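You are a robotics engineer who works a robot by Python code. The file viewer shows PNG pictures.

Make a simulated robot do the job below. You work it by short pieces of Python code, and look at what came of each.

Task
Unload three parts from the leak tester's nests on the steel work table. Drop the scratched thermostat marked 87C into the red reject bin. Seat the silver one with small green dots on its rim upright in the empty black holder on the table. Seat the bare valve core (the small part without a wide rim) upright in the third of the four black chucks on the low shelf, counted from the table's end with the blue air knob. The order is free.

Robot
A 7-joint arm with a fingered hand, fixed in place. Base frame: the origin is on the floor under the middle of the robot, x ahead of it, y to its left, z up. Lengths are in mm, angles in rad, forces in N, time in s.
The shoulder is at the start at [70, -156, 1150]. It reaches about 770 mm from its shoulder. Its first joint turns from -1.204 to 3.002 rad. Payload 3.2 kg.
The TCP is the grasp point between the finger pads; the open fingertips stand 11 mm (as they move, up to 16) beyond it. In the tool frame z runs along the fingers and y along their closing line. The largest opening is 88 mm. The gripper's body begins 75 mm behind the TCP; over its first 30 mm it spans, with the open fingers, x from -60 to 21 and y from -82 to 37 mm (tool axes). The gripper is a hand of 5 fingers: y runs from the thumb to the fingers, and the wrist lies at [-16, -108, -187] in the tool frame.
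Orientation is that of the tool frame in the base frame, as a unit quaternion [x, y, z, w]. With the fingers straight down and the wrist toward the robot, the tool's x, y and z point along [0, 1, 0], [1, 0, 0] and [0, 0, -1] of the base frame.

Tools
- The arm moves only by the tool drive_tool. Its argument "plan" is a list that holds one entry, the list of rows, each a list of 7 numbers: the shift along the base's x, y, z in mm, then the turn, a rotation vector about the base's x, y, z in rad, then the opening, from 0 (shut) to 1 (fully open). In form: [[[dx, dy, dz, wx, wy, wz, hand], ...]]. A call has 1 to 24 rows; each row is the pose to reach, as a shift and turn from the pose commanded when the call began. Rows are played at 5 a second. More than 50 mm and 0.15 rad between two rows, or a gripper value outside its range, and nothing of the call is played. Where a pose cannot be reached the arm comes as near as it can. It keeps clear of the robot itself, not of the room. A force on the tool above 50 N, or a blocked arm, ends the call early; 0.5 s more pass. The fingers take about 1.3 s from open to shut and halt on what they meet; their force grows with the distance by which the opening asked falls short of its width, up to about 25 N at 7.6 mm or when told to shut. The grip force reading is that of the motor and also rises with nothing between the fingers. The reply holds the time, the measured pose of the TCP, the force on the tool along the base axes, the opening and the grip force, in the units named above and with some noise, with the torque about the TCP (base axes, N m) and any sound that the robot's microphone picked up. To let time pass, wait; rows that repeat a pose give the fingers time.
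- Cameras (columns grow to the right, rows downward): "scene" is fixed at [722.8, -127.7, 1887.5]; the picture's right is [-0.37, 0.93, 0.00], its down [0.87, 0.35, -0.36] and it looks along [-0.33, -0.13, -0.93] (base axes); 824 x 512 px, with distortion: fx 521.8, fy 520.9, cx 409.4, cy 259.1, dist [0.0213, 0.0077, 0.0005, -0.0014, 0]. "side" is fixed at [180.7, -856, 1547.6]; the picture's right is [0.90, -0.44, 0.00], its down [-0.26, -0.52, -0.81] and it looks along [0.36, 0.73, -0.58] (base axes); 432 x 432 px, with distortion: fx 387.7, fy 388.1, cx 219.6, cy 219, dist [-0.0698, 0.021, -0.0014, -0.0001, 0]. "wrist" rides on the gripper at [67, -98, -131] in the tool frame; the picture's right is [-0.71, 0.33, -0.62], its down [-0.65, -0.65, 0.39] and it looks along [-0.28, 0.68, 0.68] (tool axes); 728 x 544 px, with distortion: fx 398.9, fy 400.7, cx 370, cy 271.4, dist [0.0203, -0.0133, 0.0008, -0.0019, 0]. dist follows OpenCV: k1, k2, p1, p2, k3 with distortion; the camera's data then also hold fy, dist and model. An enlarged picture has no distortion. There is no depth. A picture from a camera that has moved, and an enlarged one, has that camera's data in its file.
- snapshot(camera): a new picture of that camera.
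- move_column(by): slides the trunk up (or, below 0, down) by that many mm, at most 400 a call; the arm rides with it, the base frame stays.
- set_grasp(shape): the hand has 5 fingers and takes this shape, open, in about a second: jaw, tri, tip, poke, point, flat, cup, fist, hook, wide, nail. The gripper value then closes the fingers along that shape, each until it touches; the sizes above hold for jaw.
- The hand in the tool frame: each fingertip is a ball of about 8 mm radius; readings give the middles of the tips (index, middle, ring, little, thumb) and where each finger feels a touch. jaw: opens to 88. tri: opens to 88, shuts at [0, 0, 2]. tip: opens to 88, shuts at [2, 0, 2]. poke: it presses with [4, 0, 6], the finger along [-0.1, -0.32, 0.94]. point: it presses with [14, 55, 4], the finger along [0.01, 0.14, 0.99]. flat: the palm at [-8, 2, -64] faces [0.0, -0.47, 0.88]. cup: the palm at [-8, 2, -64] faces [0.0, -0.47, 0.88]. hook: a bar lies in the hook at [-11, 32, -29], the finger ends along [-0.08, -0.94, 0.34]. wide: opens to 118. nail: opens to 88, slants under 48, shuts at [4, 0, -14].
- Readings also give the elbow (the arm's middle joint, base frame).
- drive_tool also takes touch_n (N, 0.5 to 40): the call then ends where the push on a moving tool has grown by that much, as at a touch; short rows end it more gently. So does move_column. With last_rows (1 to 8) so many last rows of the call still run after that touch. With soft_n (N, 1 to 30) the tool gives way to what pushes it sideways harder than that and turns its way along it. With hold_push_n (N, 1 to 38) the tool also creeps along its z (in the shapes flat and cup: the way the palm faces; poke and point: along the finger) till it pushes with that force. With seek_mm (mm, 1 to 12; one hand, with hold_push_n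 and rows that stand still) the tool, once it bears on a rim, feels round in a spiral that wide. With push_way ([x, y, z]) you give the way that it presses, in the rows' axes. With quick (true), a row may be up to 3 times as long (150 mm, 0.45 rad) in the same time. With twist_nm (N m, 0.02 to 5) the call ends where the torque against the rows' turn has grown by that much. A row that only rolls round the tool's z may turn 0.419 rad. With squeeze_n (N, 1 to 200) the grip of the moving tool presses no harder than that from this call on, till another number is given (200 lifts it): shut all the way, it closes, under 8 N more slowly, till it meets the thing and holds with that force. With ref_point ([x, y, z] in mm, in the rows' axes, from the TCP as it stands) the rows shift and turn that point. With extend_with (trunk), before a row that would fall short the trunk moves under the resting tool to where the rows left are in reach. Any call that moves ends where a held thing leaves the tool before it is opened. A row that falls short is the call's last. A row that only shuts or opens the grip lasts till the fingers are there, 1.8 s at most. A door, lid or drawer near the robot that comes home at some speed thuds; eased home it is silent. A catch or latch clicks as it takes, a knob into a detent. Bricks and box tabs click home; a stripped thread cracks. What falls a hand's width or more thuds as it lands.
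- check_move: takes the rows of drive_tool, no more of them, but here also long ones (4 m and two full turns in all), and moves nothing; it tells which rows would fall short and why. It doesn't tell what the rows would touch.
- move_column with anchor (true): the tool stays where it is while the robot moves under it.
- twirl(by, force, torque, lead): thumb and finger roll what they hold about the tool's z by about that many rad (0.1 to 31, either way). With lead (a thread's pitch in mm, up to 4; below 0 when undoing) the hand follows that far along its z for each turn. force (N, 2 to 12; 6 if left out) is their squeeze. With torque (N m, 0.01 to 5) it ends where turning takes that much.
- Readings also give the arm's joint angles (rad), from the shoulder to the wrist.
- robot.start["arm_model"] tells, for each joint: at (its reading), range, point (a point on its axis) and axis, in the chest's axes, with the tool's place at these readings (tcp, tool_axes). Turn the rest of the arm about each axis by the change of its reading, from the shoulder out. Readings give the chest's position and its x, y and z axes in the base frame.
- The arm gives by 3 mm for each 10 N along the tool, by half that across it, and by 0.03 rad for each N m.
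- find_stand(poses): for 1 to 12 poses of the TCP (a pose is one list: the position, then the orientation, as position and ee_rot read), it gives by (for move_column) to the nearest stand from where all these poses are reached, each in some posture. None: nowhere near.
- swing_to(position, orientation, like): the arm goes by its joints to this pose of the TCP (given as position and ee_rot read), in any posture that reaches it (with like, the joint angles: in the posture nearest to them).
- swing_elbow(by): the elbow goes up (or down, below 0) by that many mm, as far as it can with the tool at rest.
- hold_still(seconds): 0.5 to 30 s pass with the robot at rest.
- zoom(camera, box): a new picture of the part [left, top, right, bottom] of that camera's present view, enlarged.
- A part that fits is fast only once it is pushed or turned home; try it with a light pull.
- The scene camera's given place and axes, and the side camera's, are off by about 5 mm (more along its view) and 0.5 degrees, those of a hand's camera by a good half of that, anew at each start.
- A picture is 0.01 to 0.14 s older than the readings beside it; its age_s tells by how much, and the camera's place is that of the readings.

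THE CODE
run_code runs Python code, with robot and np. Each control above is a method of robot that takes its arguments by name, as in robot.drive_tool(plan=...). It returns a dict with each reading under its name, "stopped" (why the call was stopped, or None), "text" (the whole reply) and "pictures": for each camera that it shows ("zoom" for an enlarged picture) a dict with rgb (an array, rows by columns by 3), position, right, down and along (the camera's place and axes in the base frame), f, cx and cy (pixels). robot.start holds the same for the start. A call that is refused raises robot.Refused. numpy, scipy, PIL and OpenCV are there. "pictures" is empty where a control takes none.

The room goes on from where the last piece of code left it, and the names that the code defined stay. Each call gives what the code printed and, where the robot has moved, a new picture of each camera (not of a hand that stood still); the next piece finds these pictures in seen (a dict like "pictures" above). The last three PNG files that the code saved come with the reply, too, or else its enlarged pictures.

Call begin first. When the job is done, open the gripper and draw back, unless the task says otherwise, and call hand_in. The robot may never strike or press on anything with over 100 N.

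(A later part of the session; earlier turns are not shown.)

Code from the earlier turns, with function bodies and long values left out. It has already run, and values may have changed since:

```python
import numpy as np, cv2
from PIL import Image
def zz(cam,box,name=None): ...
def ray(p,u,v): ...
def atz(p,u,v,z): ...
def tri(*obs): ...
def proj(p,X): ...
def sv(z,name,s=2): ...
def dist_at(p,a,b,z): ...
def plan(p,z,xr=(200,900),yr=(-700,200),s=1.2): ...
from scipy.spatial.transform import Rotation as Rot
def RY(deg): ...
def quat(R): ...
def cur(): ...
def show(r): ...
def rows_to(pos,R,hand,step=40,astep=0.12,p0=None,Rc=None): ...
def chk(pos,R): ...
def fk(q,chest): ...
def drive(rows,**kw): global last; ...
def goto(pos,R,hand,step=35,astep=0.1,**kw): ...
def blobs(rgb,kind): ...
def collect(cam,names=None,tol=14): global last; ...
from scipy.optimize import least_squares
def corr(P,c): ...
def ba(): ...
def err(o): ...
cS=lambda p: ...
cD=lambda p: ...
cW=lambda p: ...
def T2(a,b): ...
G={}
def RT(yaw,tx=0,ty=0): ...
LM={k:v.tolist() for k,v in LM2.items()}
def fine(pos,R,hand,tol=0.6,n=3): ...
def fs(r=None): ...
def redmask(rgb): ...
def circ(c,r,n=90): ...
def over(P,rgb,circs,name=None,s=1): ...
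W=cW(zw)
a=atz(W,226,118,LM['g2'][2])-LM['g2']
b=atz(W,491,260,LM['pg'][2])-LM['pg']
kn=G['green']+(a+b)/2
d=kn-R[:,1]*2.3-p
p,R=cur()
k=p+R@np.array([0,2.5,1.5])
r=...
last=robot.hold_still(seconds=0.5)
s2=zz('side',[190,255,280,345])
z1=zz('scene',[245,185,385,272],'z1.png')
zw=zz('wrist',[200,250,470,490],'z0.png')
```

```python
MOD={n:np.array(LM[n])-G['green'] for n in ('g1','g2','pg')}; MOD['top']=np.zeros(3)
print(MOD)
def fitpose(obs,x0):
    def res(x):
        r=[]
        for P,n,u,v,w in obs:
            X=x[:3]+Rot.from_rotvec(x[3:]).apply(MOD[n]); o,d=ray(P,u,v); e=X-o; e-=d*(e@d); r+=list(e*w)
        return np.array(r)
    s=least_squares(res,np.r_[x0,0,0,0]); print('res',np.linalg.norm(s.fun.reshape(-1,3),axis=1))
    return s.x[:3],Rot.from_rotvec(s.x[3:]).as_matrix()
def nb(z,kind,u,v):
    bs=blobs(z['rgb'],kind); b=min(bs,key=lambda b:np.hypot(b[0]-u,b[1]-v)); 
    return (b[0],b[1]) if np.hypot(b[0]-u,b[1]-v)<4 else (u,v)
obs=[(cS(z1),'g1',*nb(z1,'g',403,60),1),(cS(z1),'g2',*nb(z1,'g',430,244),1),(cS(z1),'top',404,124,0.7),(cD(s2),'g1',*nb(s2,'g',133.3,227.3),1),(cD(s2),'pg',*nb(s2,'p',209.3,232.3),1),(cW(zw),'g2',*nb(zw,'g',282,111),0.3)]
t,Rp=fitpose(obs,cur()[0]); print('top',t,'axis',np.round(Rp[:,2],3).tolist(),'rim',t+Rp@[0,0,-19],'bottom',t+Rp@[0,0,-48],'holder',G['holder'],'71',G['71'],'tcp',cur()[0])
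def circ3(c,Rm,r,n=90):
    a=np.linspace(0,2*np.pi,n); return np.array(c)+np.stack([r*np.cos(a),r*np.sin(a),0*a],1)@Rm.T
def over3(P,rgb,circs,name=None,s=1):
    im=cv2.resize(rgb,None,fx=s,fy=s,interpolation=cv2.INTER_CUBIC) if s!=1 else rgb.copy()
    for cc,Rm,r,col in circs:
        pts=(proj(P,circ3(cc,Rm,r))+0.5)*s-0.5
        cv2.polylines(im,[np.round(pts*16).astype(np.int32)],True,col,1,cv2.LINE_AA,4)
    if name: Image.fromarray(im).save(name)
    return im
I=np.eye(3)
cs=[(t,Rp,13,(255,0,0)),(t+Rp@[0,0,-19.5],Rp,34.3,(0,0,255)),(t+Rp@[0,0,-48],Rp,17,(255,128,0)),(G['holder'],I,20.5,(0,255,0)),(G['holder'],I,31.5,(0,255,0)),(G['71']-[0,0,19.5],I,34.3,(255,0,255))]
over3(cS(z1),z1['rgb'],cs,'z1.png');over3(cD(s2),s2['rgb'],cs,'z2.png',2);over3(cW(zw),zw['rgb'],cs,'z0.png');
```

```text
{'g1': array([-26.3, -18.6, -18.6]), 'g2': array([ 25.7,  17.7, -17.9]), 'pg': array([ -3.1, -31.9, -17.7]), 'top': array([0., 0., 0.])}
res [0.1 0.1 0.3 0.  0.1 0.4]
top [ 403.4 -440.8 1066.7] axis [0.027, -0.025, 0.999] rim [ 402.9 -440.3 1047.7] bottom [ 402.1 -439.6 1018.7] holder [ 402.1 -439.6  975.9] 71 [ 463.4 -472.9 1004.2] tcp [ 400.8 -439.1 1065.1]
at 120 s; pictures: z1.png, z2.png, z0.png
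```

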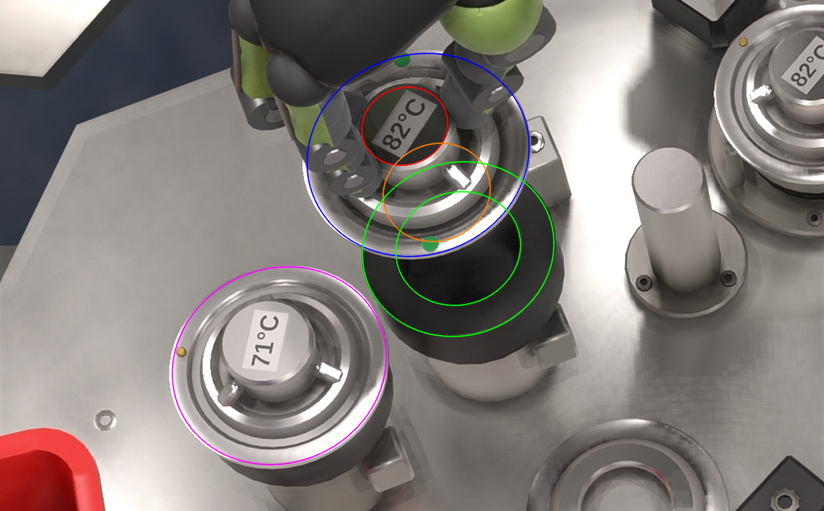

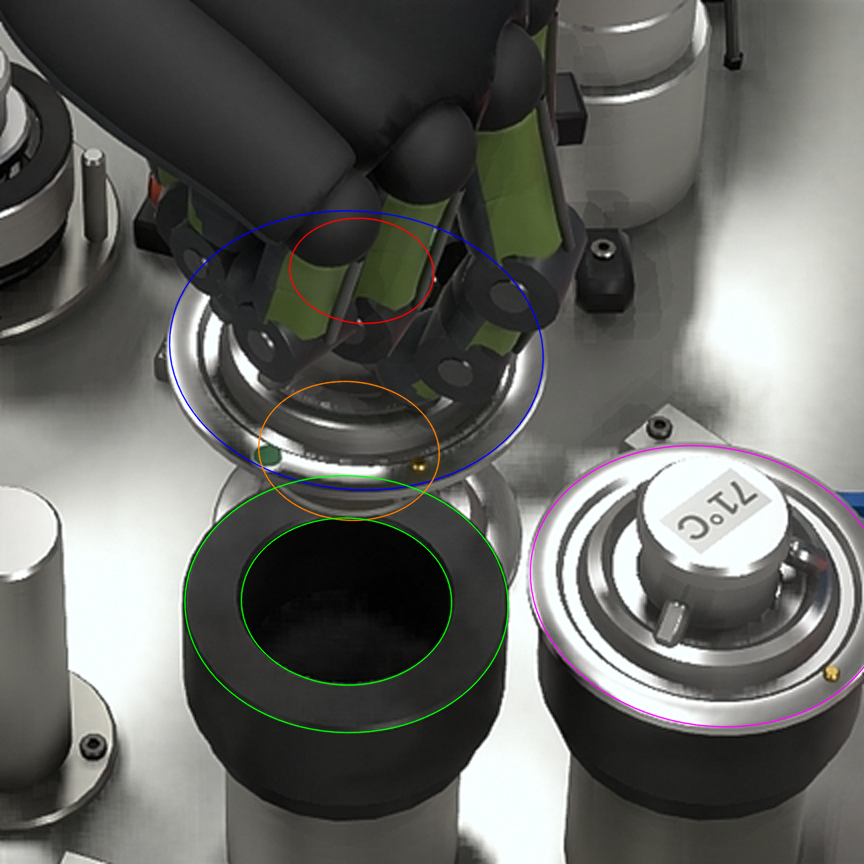

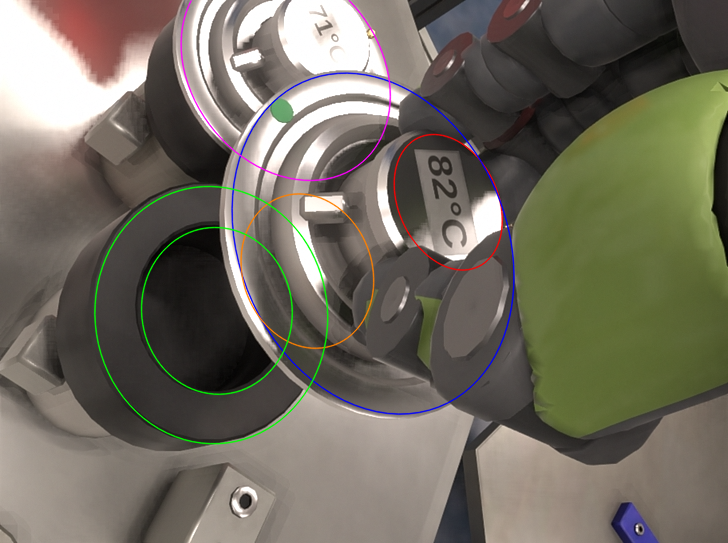

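```python
p,R=cur()
ax=Rp[:,2]; w=np.cross(ax,[0,0,1.]); print(w.tolist())
Rw=Rot.from_rotvec(w).as_matrix()
rim=t+Rp@[0,0,-19]
aim=np.array([400.8,-438.9,976+29+6])
newp=aim+Rw@(p-rim); d=newp-p; print(d)
rows=[[*(d*i/6),*(w*i/6),0.0] for i in range(1,7)]
print(robot.check_move(plan=[rows])['text'][:60])
drive(rows+[rows[-1]]*3); fs()
def measure_green():
    global z1,s2,zw,t,Rp
    s2=zz('side',[190,265,280,355]); z1=zz('scene',[255,190,385,270]); zw=zz('wrist',[200,250,470,490])
    p,R=cur(); tt=p+R@TIN; RR=R@RIN
    obs=[]
    for z,P,ns,wt in [(z1,cS(z1),['g1','g2'],1),(s2,cD(s2),['g1','pg'],1),(zw,cW(zw),['g2'],0.3)]:
        for n in ns:
            u,v=proj(P,tt+RR@MOD[n])[0]; bs=blobs(z['rgb'],n[0])
            if not bs: continue
            b=min(bs,key=lambda b:np.hypot(b[0]-u,b[1]-v))
            if np.hypot(b[0]-u,b[1]-v)<25: obs.append((P,n,b[0],b[1],wt))
    print([o[1] for o in obs])
    t,Rp=fitpose(obs,tt); print('top',t,'axis',np.round(Rp[:,2],3).tolist(),'rim',t+Rp@[0,0,-19],'bottom',t+Rp@[0,0,-48],'tcp',p)
    cs=[(t,Rp,13,(255,0,0)),(t+Rp@[0,0,-20],Rp,35,(0,0,255)),(t+Rp@[0,0,-48],Rp,17,(255,128,0)),(G['holder'],I,20.5,(0,255,0))]
    over3(cS(z1),z1['rgb'],cs,'z1.png');over3(cD(s2),s2['rgb'],cs,'z2.png',2);Image.fromarray(zw['rgb']).save('z0.png')
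TIN=R.T@(t-p); RIN=R.T@Rp
measure_green()
```

```text
[-0.02493166923193639, -0.027495457389228678, 0.0]
[ -2.6   1.8 -36.8]
every row is in reach
fingertips at the last pose, as now be
t 121.4 pos [398.8, -435.3, 1027.6] yaw -46.0 z [0.034, -0.03, -0.999] F [-0.3, -0.3, -0.1] M [0.01, -0.01, 0.01] w 25.5 gf 20.6 stop None
   q [2.548, 2.054, 0.944, 2.147, 0.813, 1.588, -2.288] elbow [32.3, -387.0, 1086.3] trunk [-797.0, 43.0]
   tips [[8.0, 22.0, 2.8], [-11.4, 18.0, 3.6], [-28.7, -2.0, -55.6], [-41.8, -5.3, -60.1], [-1.7, -16.2, 2.2]] ['mean force: [-0.08, -0.25, -0.78]', 'touch: [[6.0, 16.8, 3.2], [-8.1, 13.7, 3.1], -, -, [-0.7, -10.5, 2.1]]']
['g2', 'g1', 'pg', 'g2']
res [0.  0.1 0.1 0.1]
top [ 401.4 -438.6 1030.1] axis [0.009, 0.009, 1.0] rim [ 401.2 -438.8 1011.1] bottom [ 401.  -439.1  982.1] tcp [ 398.8 -435.3 1027.6]
at 121 s; pictures: scene, wrist, side, z1.png, z2.png, z0.png
```

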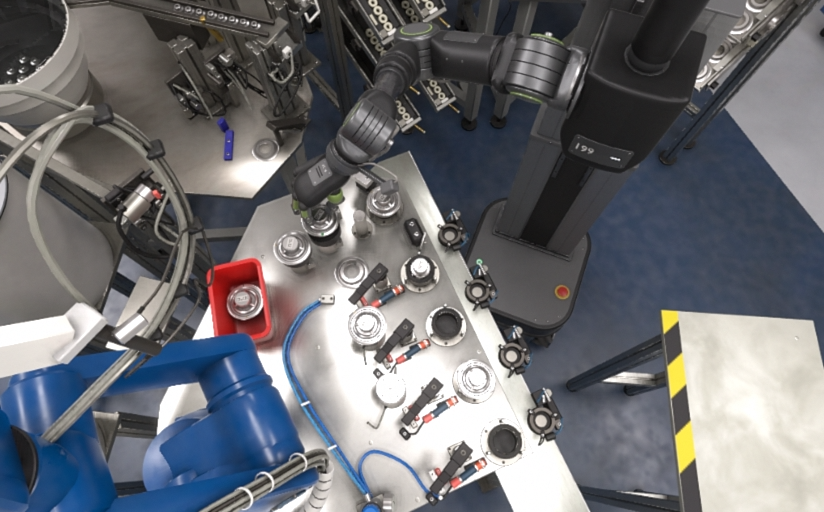

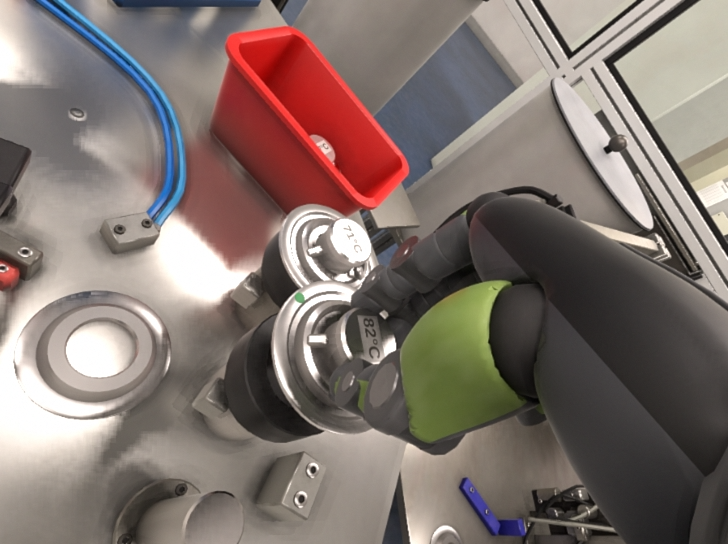

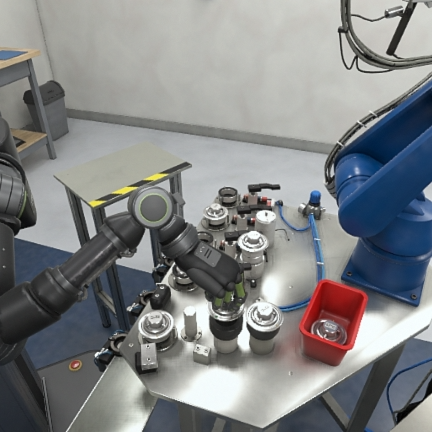

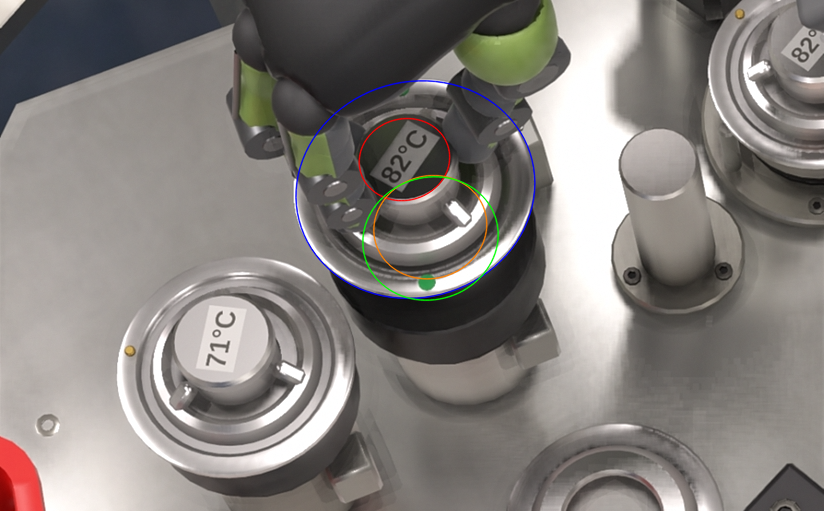

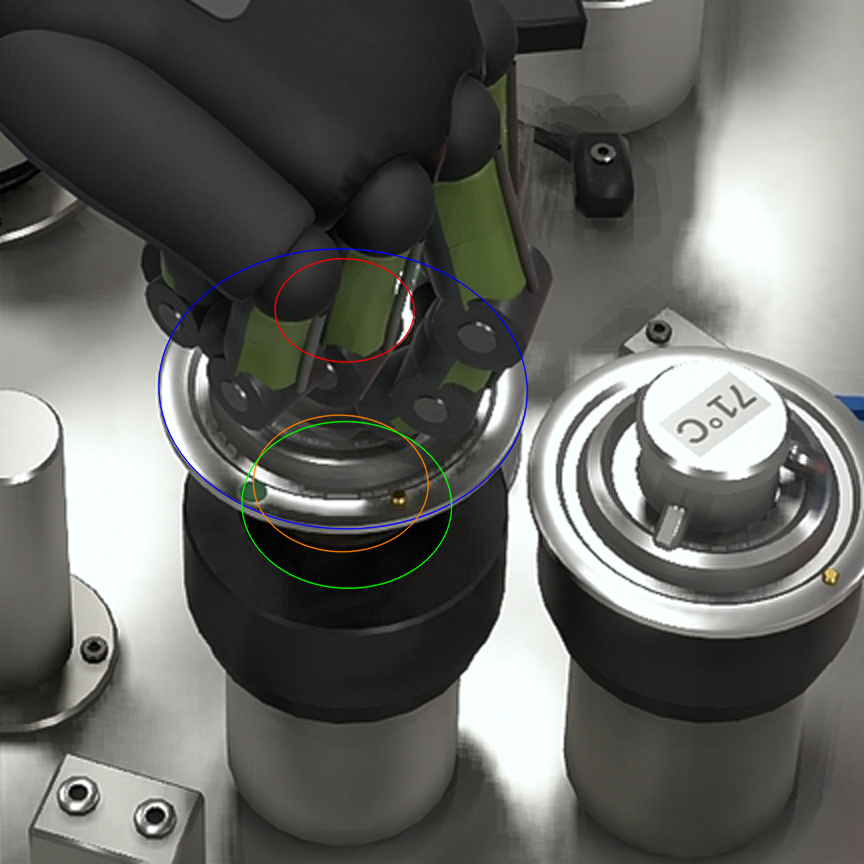

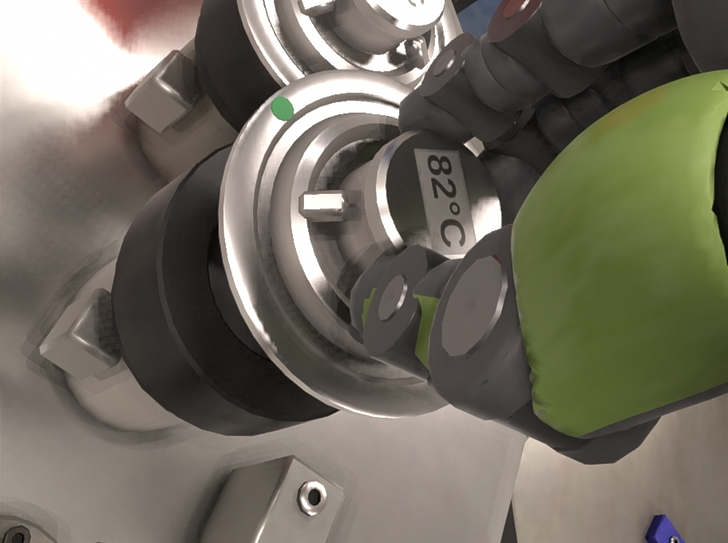

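```python
drive([[0,0,-2*i,0,0,0,0.0] for i in range(1,9)]+[[0,0,-16,0,0,0,0]]*2,touch_n=3.0); fs()
measure_green()
```

```text
t 123.6 pos [398.5, -436.6, 1013.2] yaw -46.0 z [0.033, -0.028, -0.999] F [-0.8, -0.1, -0.9] M [0.01, 0.0, 0.0] w 25.5 gf 20.2 stop None
   q [2.524, 2.082, 0.923, 2.155, 0.785, 1.55, -2.279] elbow [25.6, -381.0, 1080.0] trunk [-797.0, 43.0]
   tips [[8.0, 22.0, 2.8], [-11.4, 18.0, 3.6], [-28.7, -2.0, -55.6], [-41.8, -5.3, -60.1], [-1.7, -16.2, 2.2]] ['mean force: [0.33, 0.06, -0.51]', 'touch: [[5.8, 17.1, 3.8], [-8.2, 14.1, 3.4], -, -, [-0.5, -11.6, 2.2]]']
['g2', 'g1', 'g2']
res [0.1 0.  0.4]
top [ 402.1 -440.5 1013.9] axis [0.077, -0.111, 0.991] rim [ 400.7 -438.4  995.1] bottom [ 398.5 -435.2  966.4] tcp [ 398.5 -436.6 1013.2]
at 124 s; pictures: scene, wrist, side, z1.png, z2.png, z0.png
```

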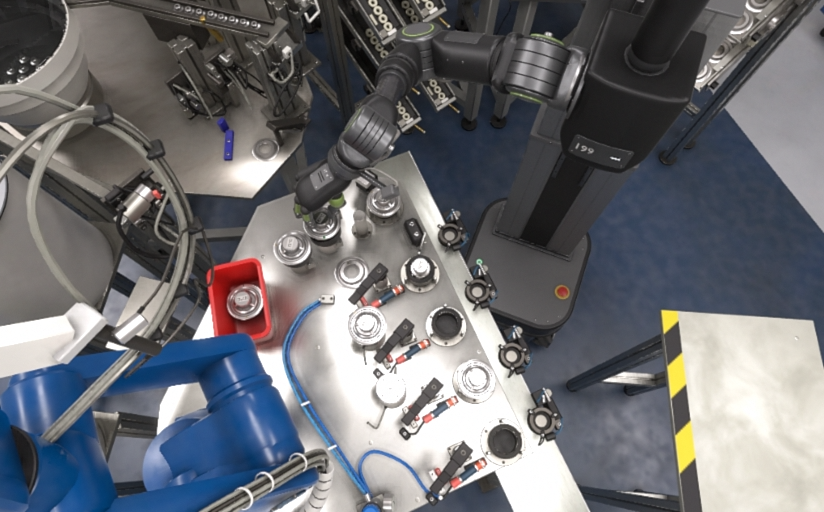

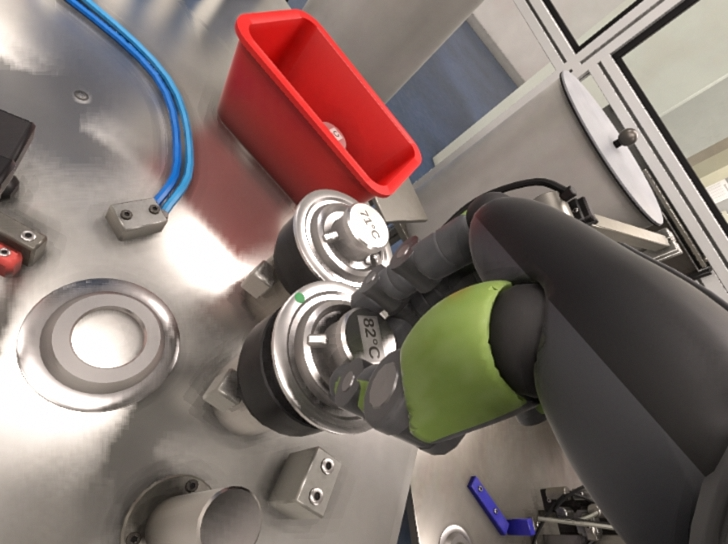

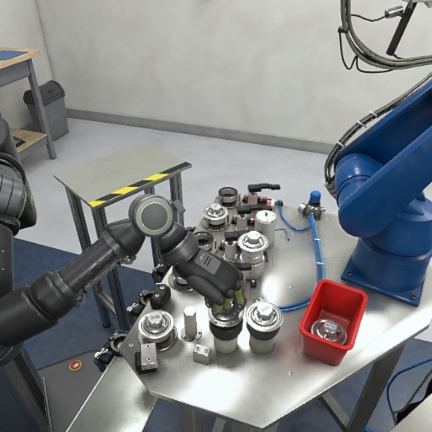

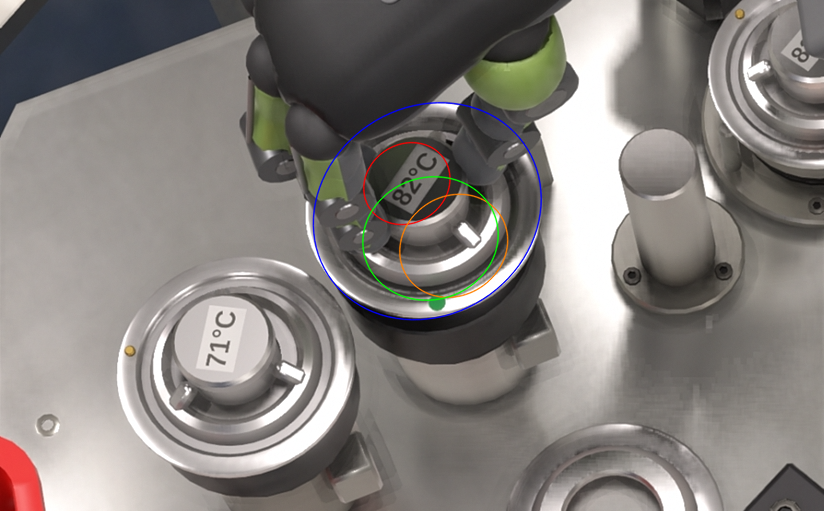

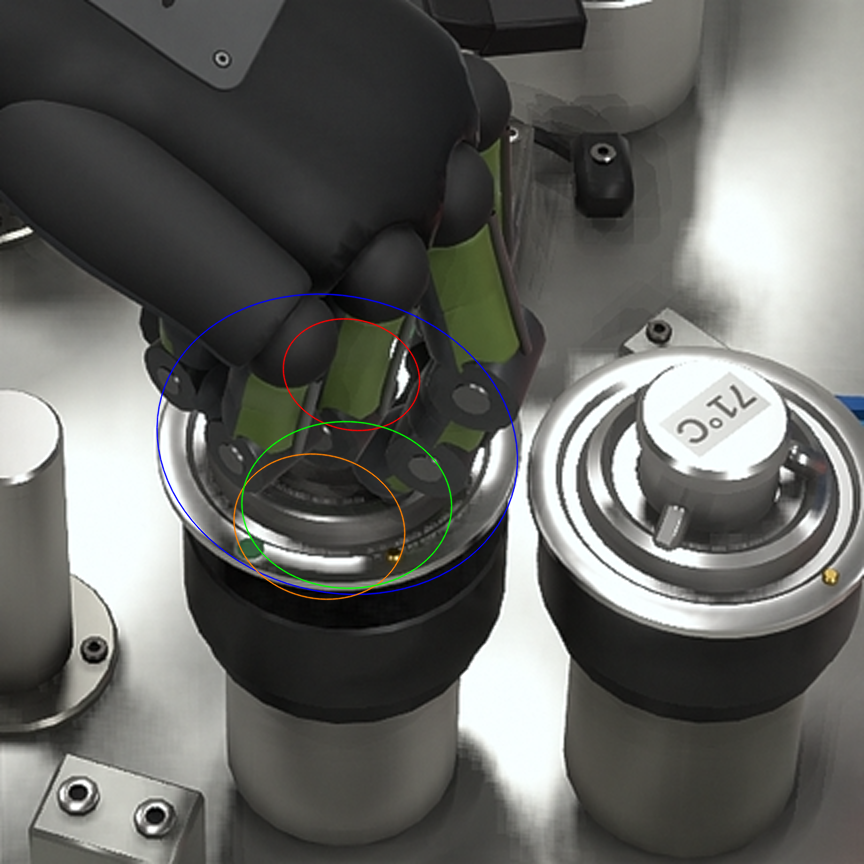

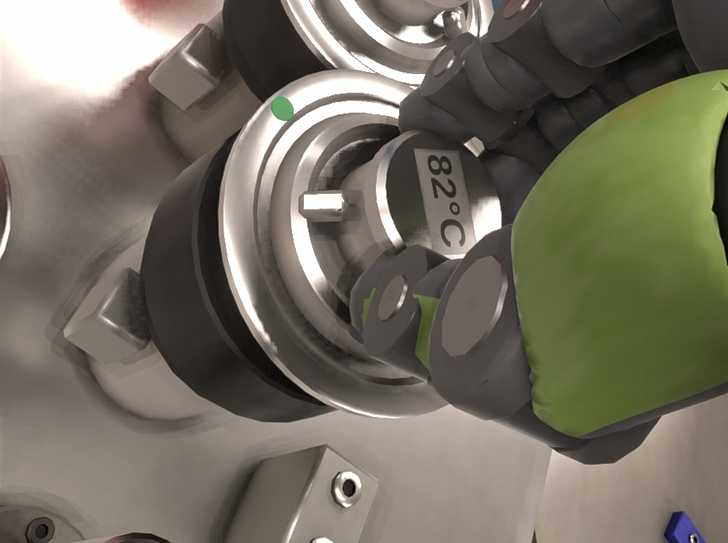

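```python
drive([[0,0,-1.5*i,0,0,0,0.0] for i in range(1,14)],touch_n=3.0); fs()
last=robot.hold_still(seconds=0.7); show(last); fs()
measure_green()
```

```text
t 126.5 pos [398.0, -436.5, 999.1] yaw -46.0 z [0.033, -0.028, -0.999] F [0.4, -0.7, -0.9] M [-0.04, 0.04, 0.0] w 25.5 gf 20.8 stop stopped in row 12: the force on the tool changed by as much as was asked; the commanded pose now lies on the row's line, as far along as the tool got
   q [2.501, 2.098, 0.901, 2.155, 0.761, 1.511, -2.267] elbow [20.6, -383.3, 1081.5] trunk [-799.0, 41.0]
   tips [[8.0, 22.0, 2.8], [-11.4, 18.0, 3.6], [-28.7, -2.0, -55.6], [-41.8, -5.3, -60.1], [-1.7, -16.2, 2.2]] ['touch: [[6.0, 17.6, 2.0], [-7.8, 14.9, 3.6], -, -, [0.5, -11.0, 1.7]]']
t 127.2 pos [398.1, -436.5, 999.1] yaw -46.0 z [0.033, -0.028, -0.999] F [-1.2, 0.5, -0.8] M [0.03, -0.02, -0.01] w 25.5 gf 20.1 stop None
   q [2.501, 2.098, 0.901, 2.155, 0.761, 1.511, -2.267] elbow [20.6, -383.3, 1081.5] trunk [-799.0, 41.0]
   tips [[8.0, 22.0, 2.8], [-11.4, 18.0, 3.6], [-28.7, -2.0, -55.6], [-41.8, -5.3, -60.1], [-1.7, -16.2, 2.2]] ['mean force: [-0.32, -0.31, -0.07]', 'touch: [[6.2, 17.1, 2.0], [-7.5, 14.1, 3.1], -, -, [-0.7, -10.5, 2.4]]']
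['g2', 'g1', 'pg', 'g2']
res [0.1 0.1 0.1 0.3]
top [ 401.4 -438.5 1000.1] axis [0.022, 0.014, 1.0] rim [ 401.  -438.7  981.1] bottom [ 400.3 -439.1  952.1] tcp [ 398.1 -436.5  999.1]
at 127 s; pictures: scene, wrist, side, z1.png, z2.png, z0.png
```

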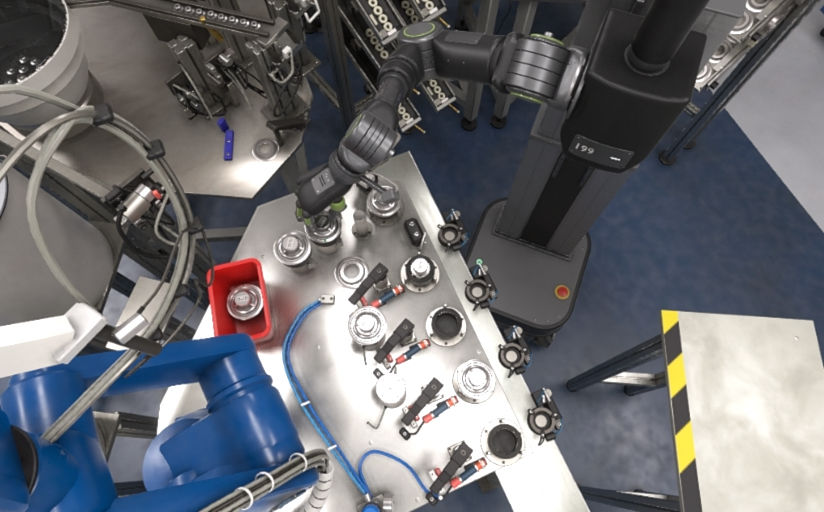

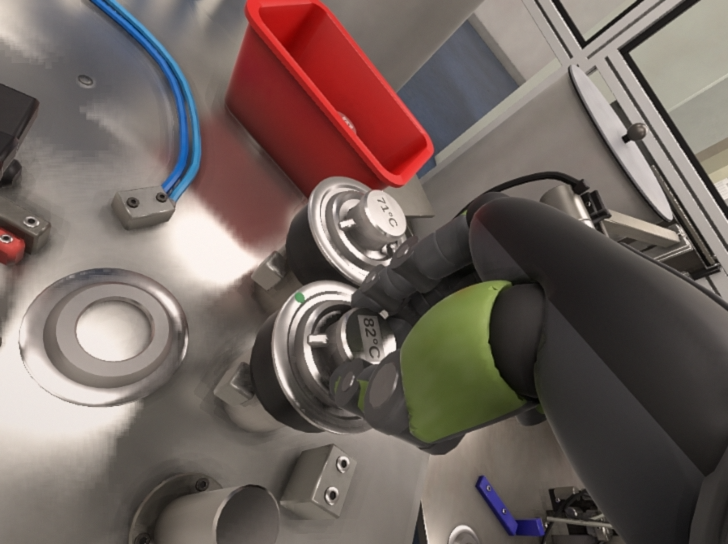

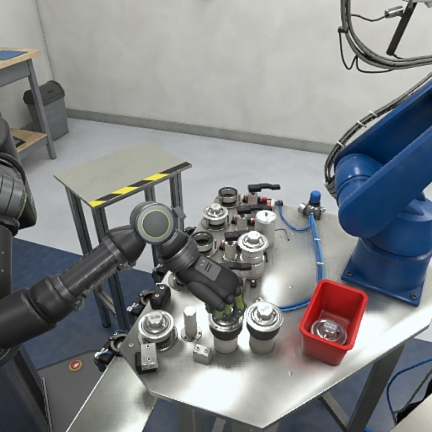

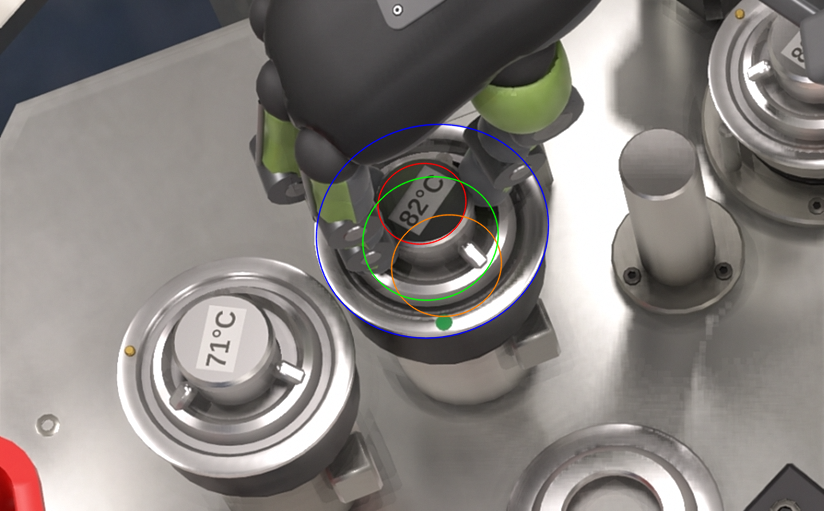

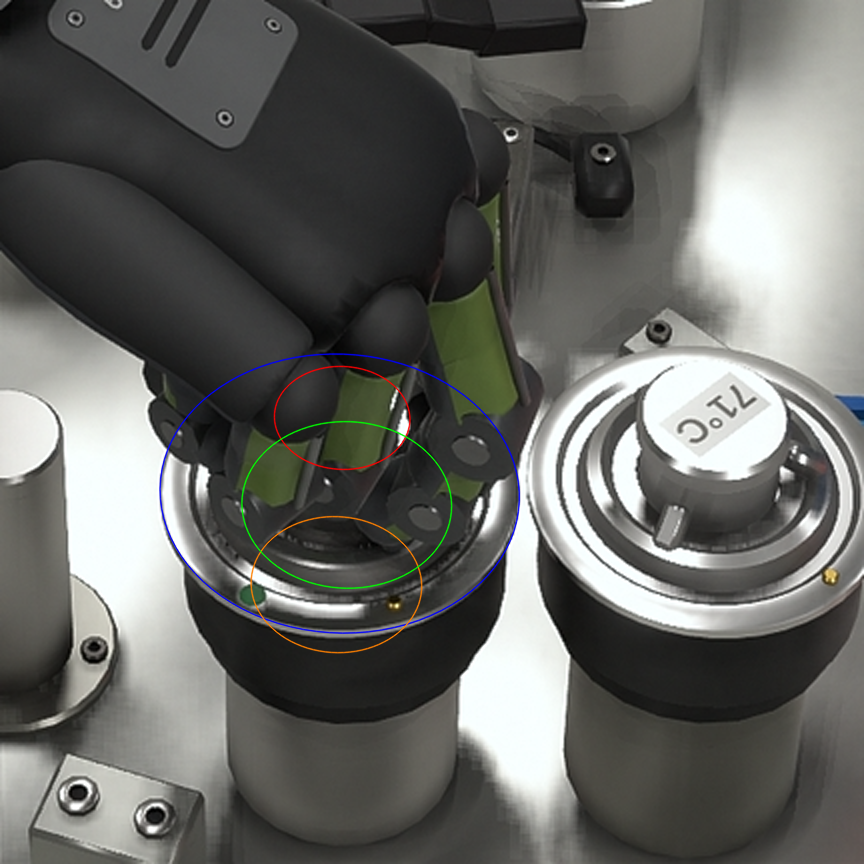

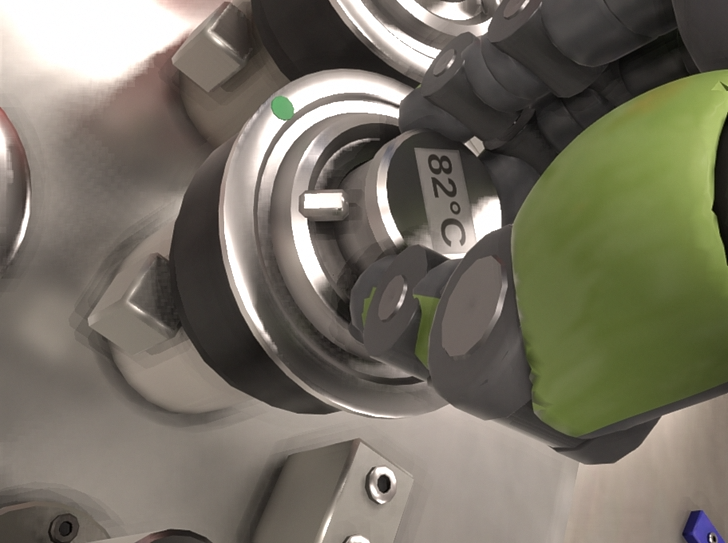

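```python
drive([[0,0,0,0,0,0,0.42]]*4); fs()
drive([[0,0,z,0,0,0,0.42] for z in (3,7,14,24,40,60,80)]); fs()
goto([420,-300,1085],RY(-46),0.52,step=25)
s2=zz('side',[200,285,290,375]); sv(s2,'z2.png')
z1=zz('scene',[265,200,385,275],'z1.png')
obs=[]
for z,P,ns in [(z1,cS(z1),['g1','g2','pg']),(s2,cD(s2),['g1','g2','pg'])]:
    for n in ns:
        u,v=proj(P,t+Rp@MOD[n])[0]; bs=blobs(z['rgb'],n[0])
        b=min(bs,key=lambda b:np.hypot(b[0]-u,b[1]-v))
        if np.hypot(b[0]-u,b[1]-v)<20: obs.append((P,n,b[0],b[1],1))
print([o[1] for o in obs]); tg_,Rg_=fitpose(obs,t); print(tg_,Rg_[:,2].round(3).tolist())
```

```text
t 129.2 pos [397.9, -436.8, 998.6] yaw -46.0 z [0.035, -0.029, -0.999] F [-0.4, -0.6, 0.1] M [-0.01, -0.01, -0.01] w 38.0 gf 0.0 stop None
   q [2.499, 2.101, 0.901, 2.157, 0.757, 1.51, -2.269] elbow [20.3, -380.0, 1077.7] trunk [-799.0, 41.0]
   tips [[9.4, 25.5, 2.8], [-8.9, 25.6, 3.4], [-29.2, -4.2, -47.6], [-41.9, -7.2, -52.2], [-0.5, -26.1, 2.1]] ['mean force: [-0.09, -0.25, 0.28]']
t 131.0 pos [397.4, -435.5, 1077.4] yaw -46.0 z [0.035, -0.027, -0.999] F [-0.2, 0.6, 0.3] M [-0.02, -0.01, -0.01] w 38.0 gf 0.0 stop None
   q [2.59, 1.953, 1.037, 2.11, 0.916, 1.691, -2.302] elbow [47.1, -396.4, 1110.9] trunk [-799.0, 41.0]
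   tips [[9.4, 25.5, 2.8], [-8.9, 25.6, 3.4], [-29.2, -4.2, -47.6], [-41.9, -7.2, -52.2], [-0.5, -26.1, 2.1]] []
t 132.6 pos [422.6, -300.4, 1088.8] yaw -46.3 z [0.0, 0.0, -1.0] F [-0.1, -0.1, -0.4] M [0.0, -0.01, -0.01] w 45.2 gf 0.1 stop None
   q [2.599, 1.55, 0.906, 2.25, 1.159, 1.763, -1.765] elbow [99.3, -405.0, 1188.5] trunk [-799.0, 41.0]
['g1', 'g2', 'pg', 'g1', 'g2', 'pg']
res [0.  0.1 0.  0.  0.  0. ]
[ 400.  -437.6  999.8] [0.004, 0.017, 1.0]
at 133 s; pictures: scene, wrist, side, z2.png, z1.png
```

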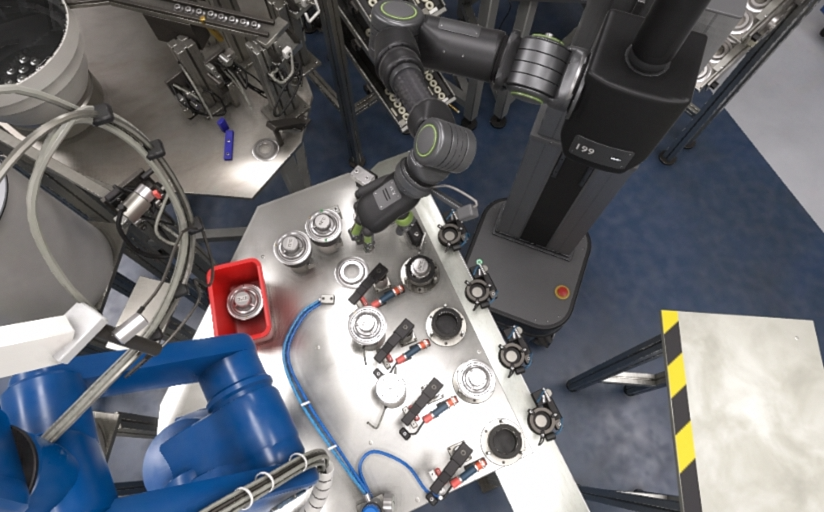

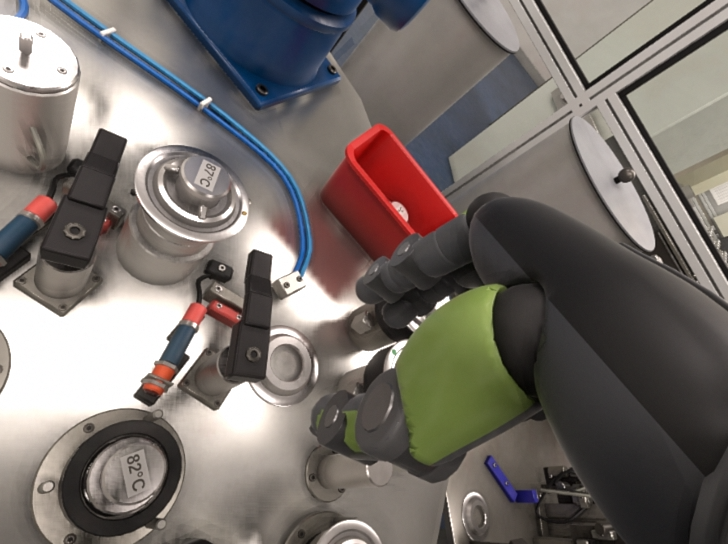

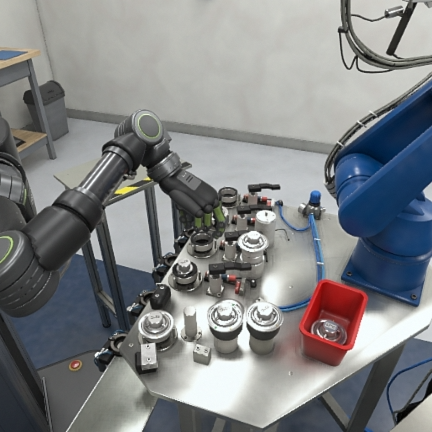

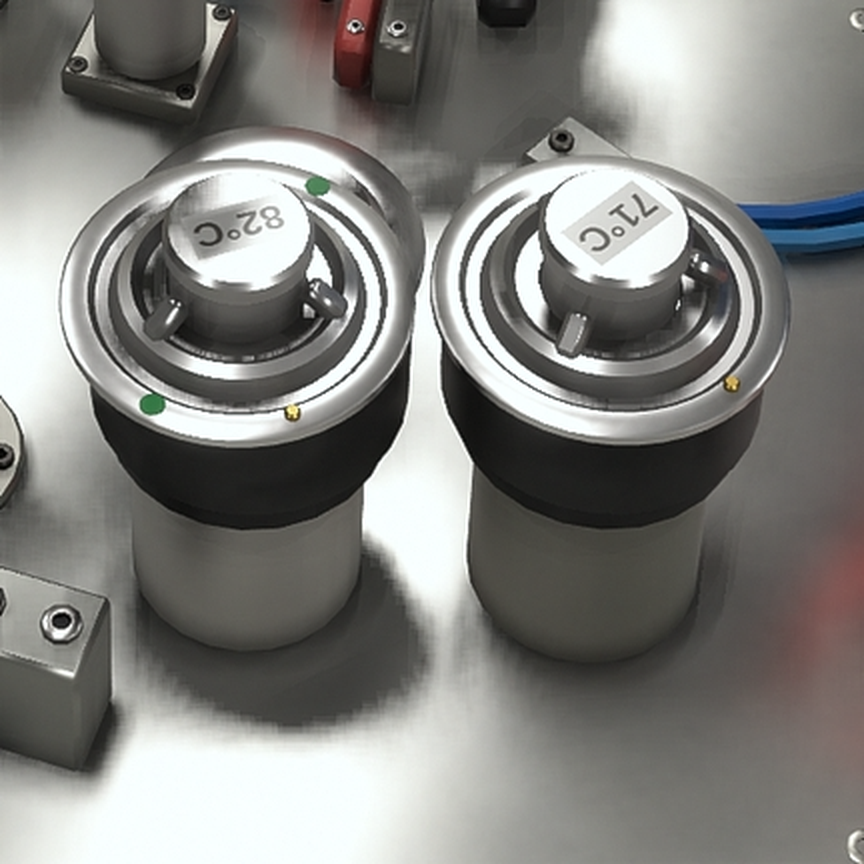

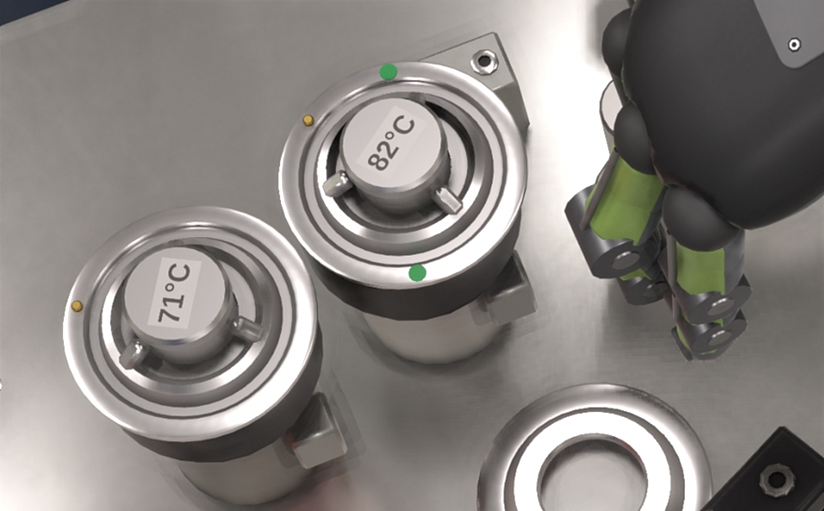

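```python
r=goto([400,-150,1060],RY(-45),0.4,step=30)
r=goto([330,-105,980],RY(-45),0.4,step=25)
print(fk(last['joint angles'],last['chest position'])[0])
s2=zz('side',[170,210,242,282]); sv(s2,'z2.png')
z1=zz('scene',[450,400,570,475],'z1.png')
s3=zz('side',[195,160,267,232]); sv(s3,'z0.png')
```

```text
t 134.3 pos [399.7, -151.5, 1059.4] yaw -45.0 z [-0.007, -0.005, -1.0] F [0.4, 0.0, 0.9] M [-0.02, 0.01, 0.02] w 33.6 gf 0.0 stop None
   q [2.438, 1.021, 1.016, 2.377, 1.431, 1.703, -1.155] elbow [178.0, -356.3, 1277.9] trunk [-799.0, 41.0]
NOT MOVED would fall short: row 3, 4, 5 (row 3: joint 4 at its end (1 is at the shoulder); short by 13.0 mm and 0.0 rad; the last pose is in reach with the trunk moved by -150.0 mm; with extend_with the robot looks for a place from which the rows are in reach)
fingertips at the last pose, as now bent (base frame): [[352.0, -114.0, 975.0], [340.0, -128.0, 974.0], [306.0, -121.0, 1026.0], [294.0, -129.0, 1031.0], [310.0, -85.0, 976.0]]
[[  70.8  -90.5 1171.9]
 [  70.8 -156.1 1172. ]
 [  96.  -219.7 1201.7]
 [ 179.2 -355.5 1277. ]
 [ 238.1 -273.6 1275.5]
 [ 311.9  -83.8 1246.4]
 [ 335.3 -107.5 1202.5]
 [ 399.1 -149.6 1059.6]]
at 134 s; pictures: scene, wrist, side, z2.png, z1.png, z0.png
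```

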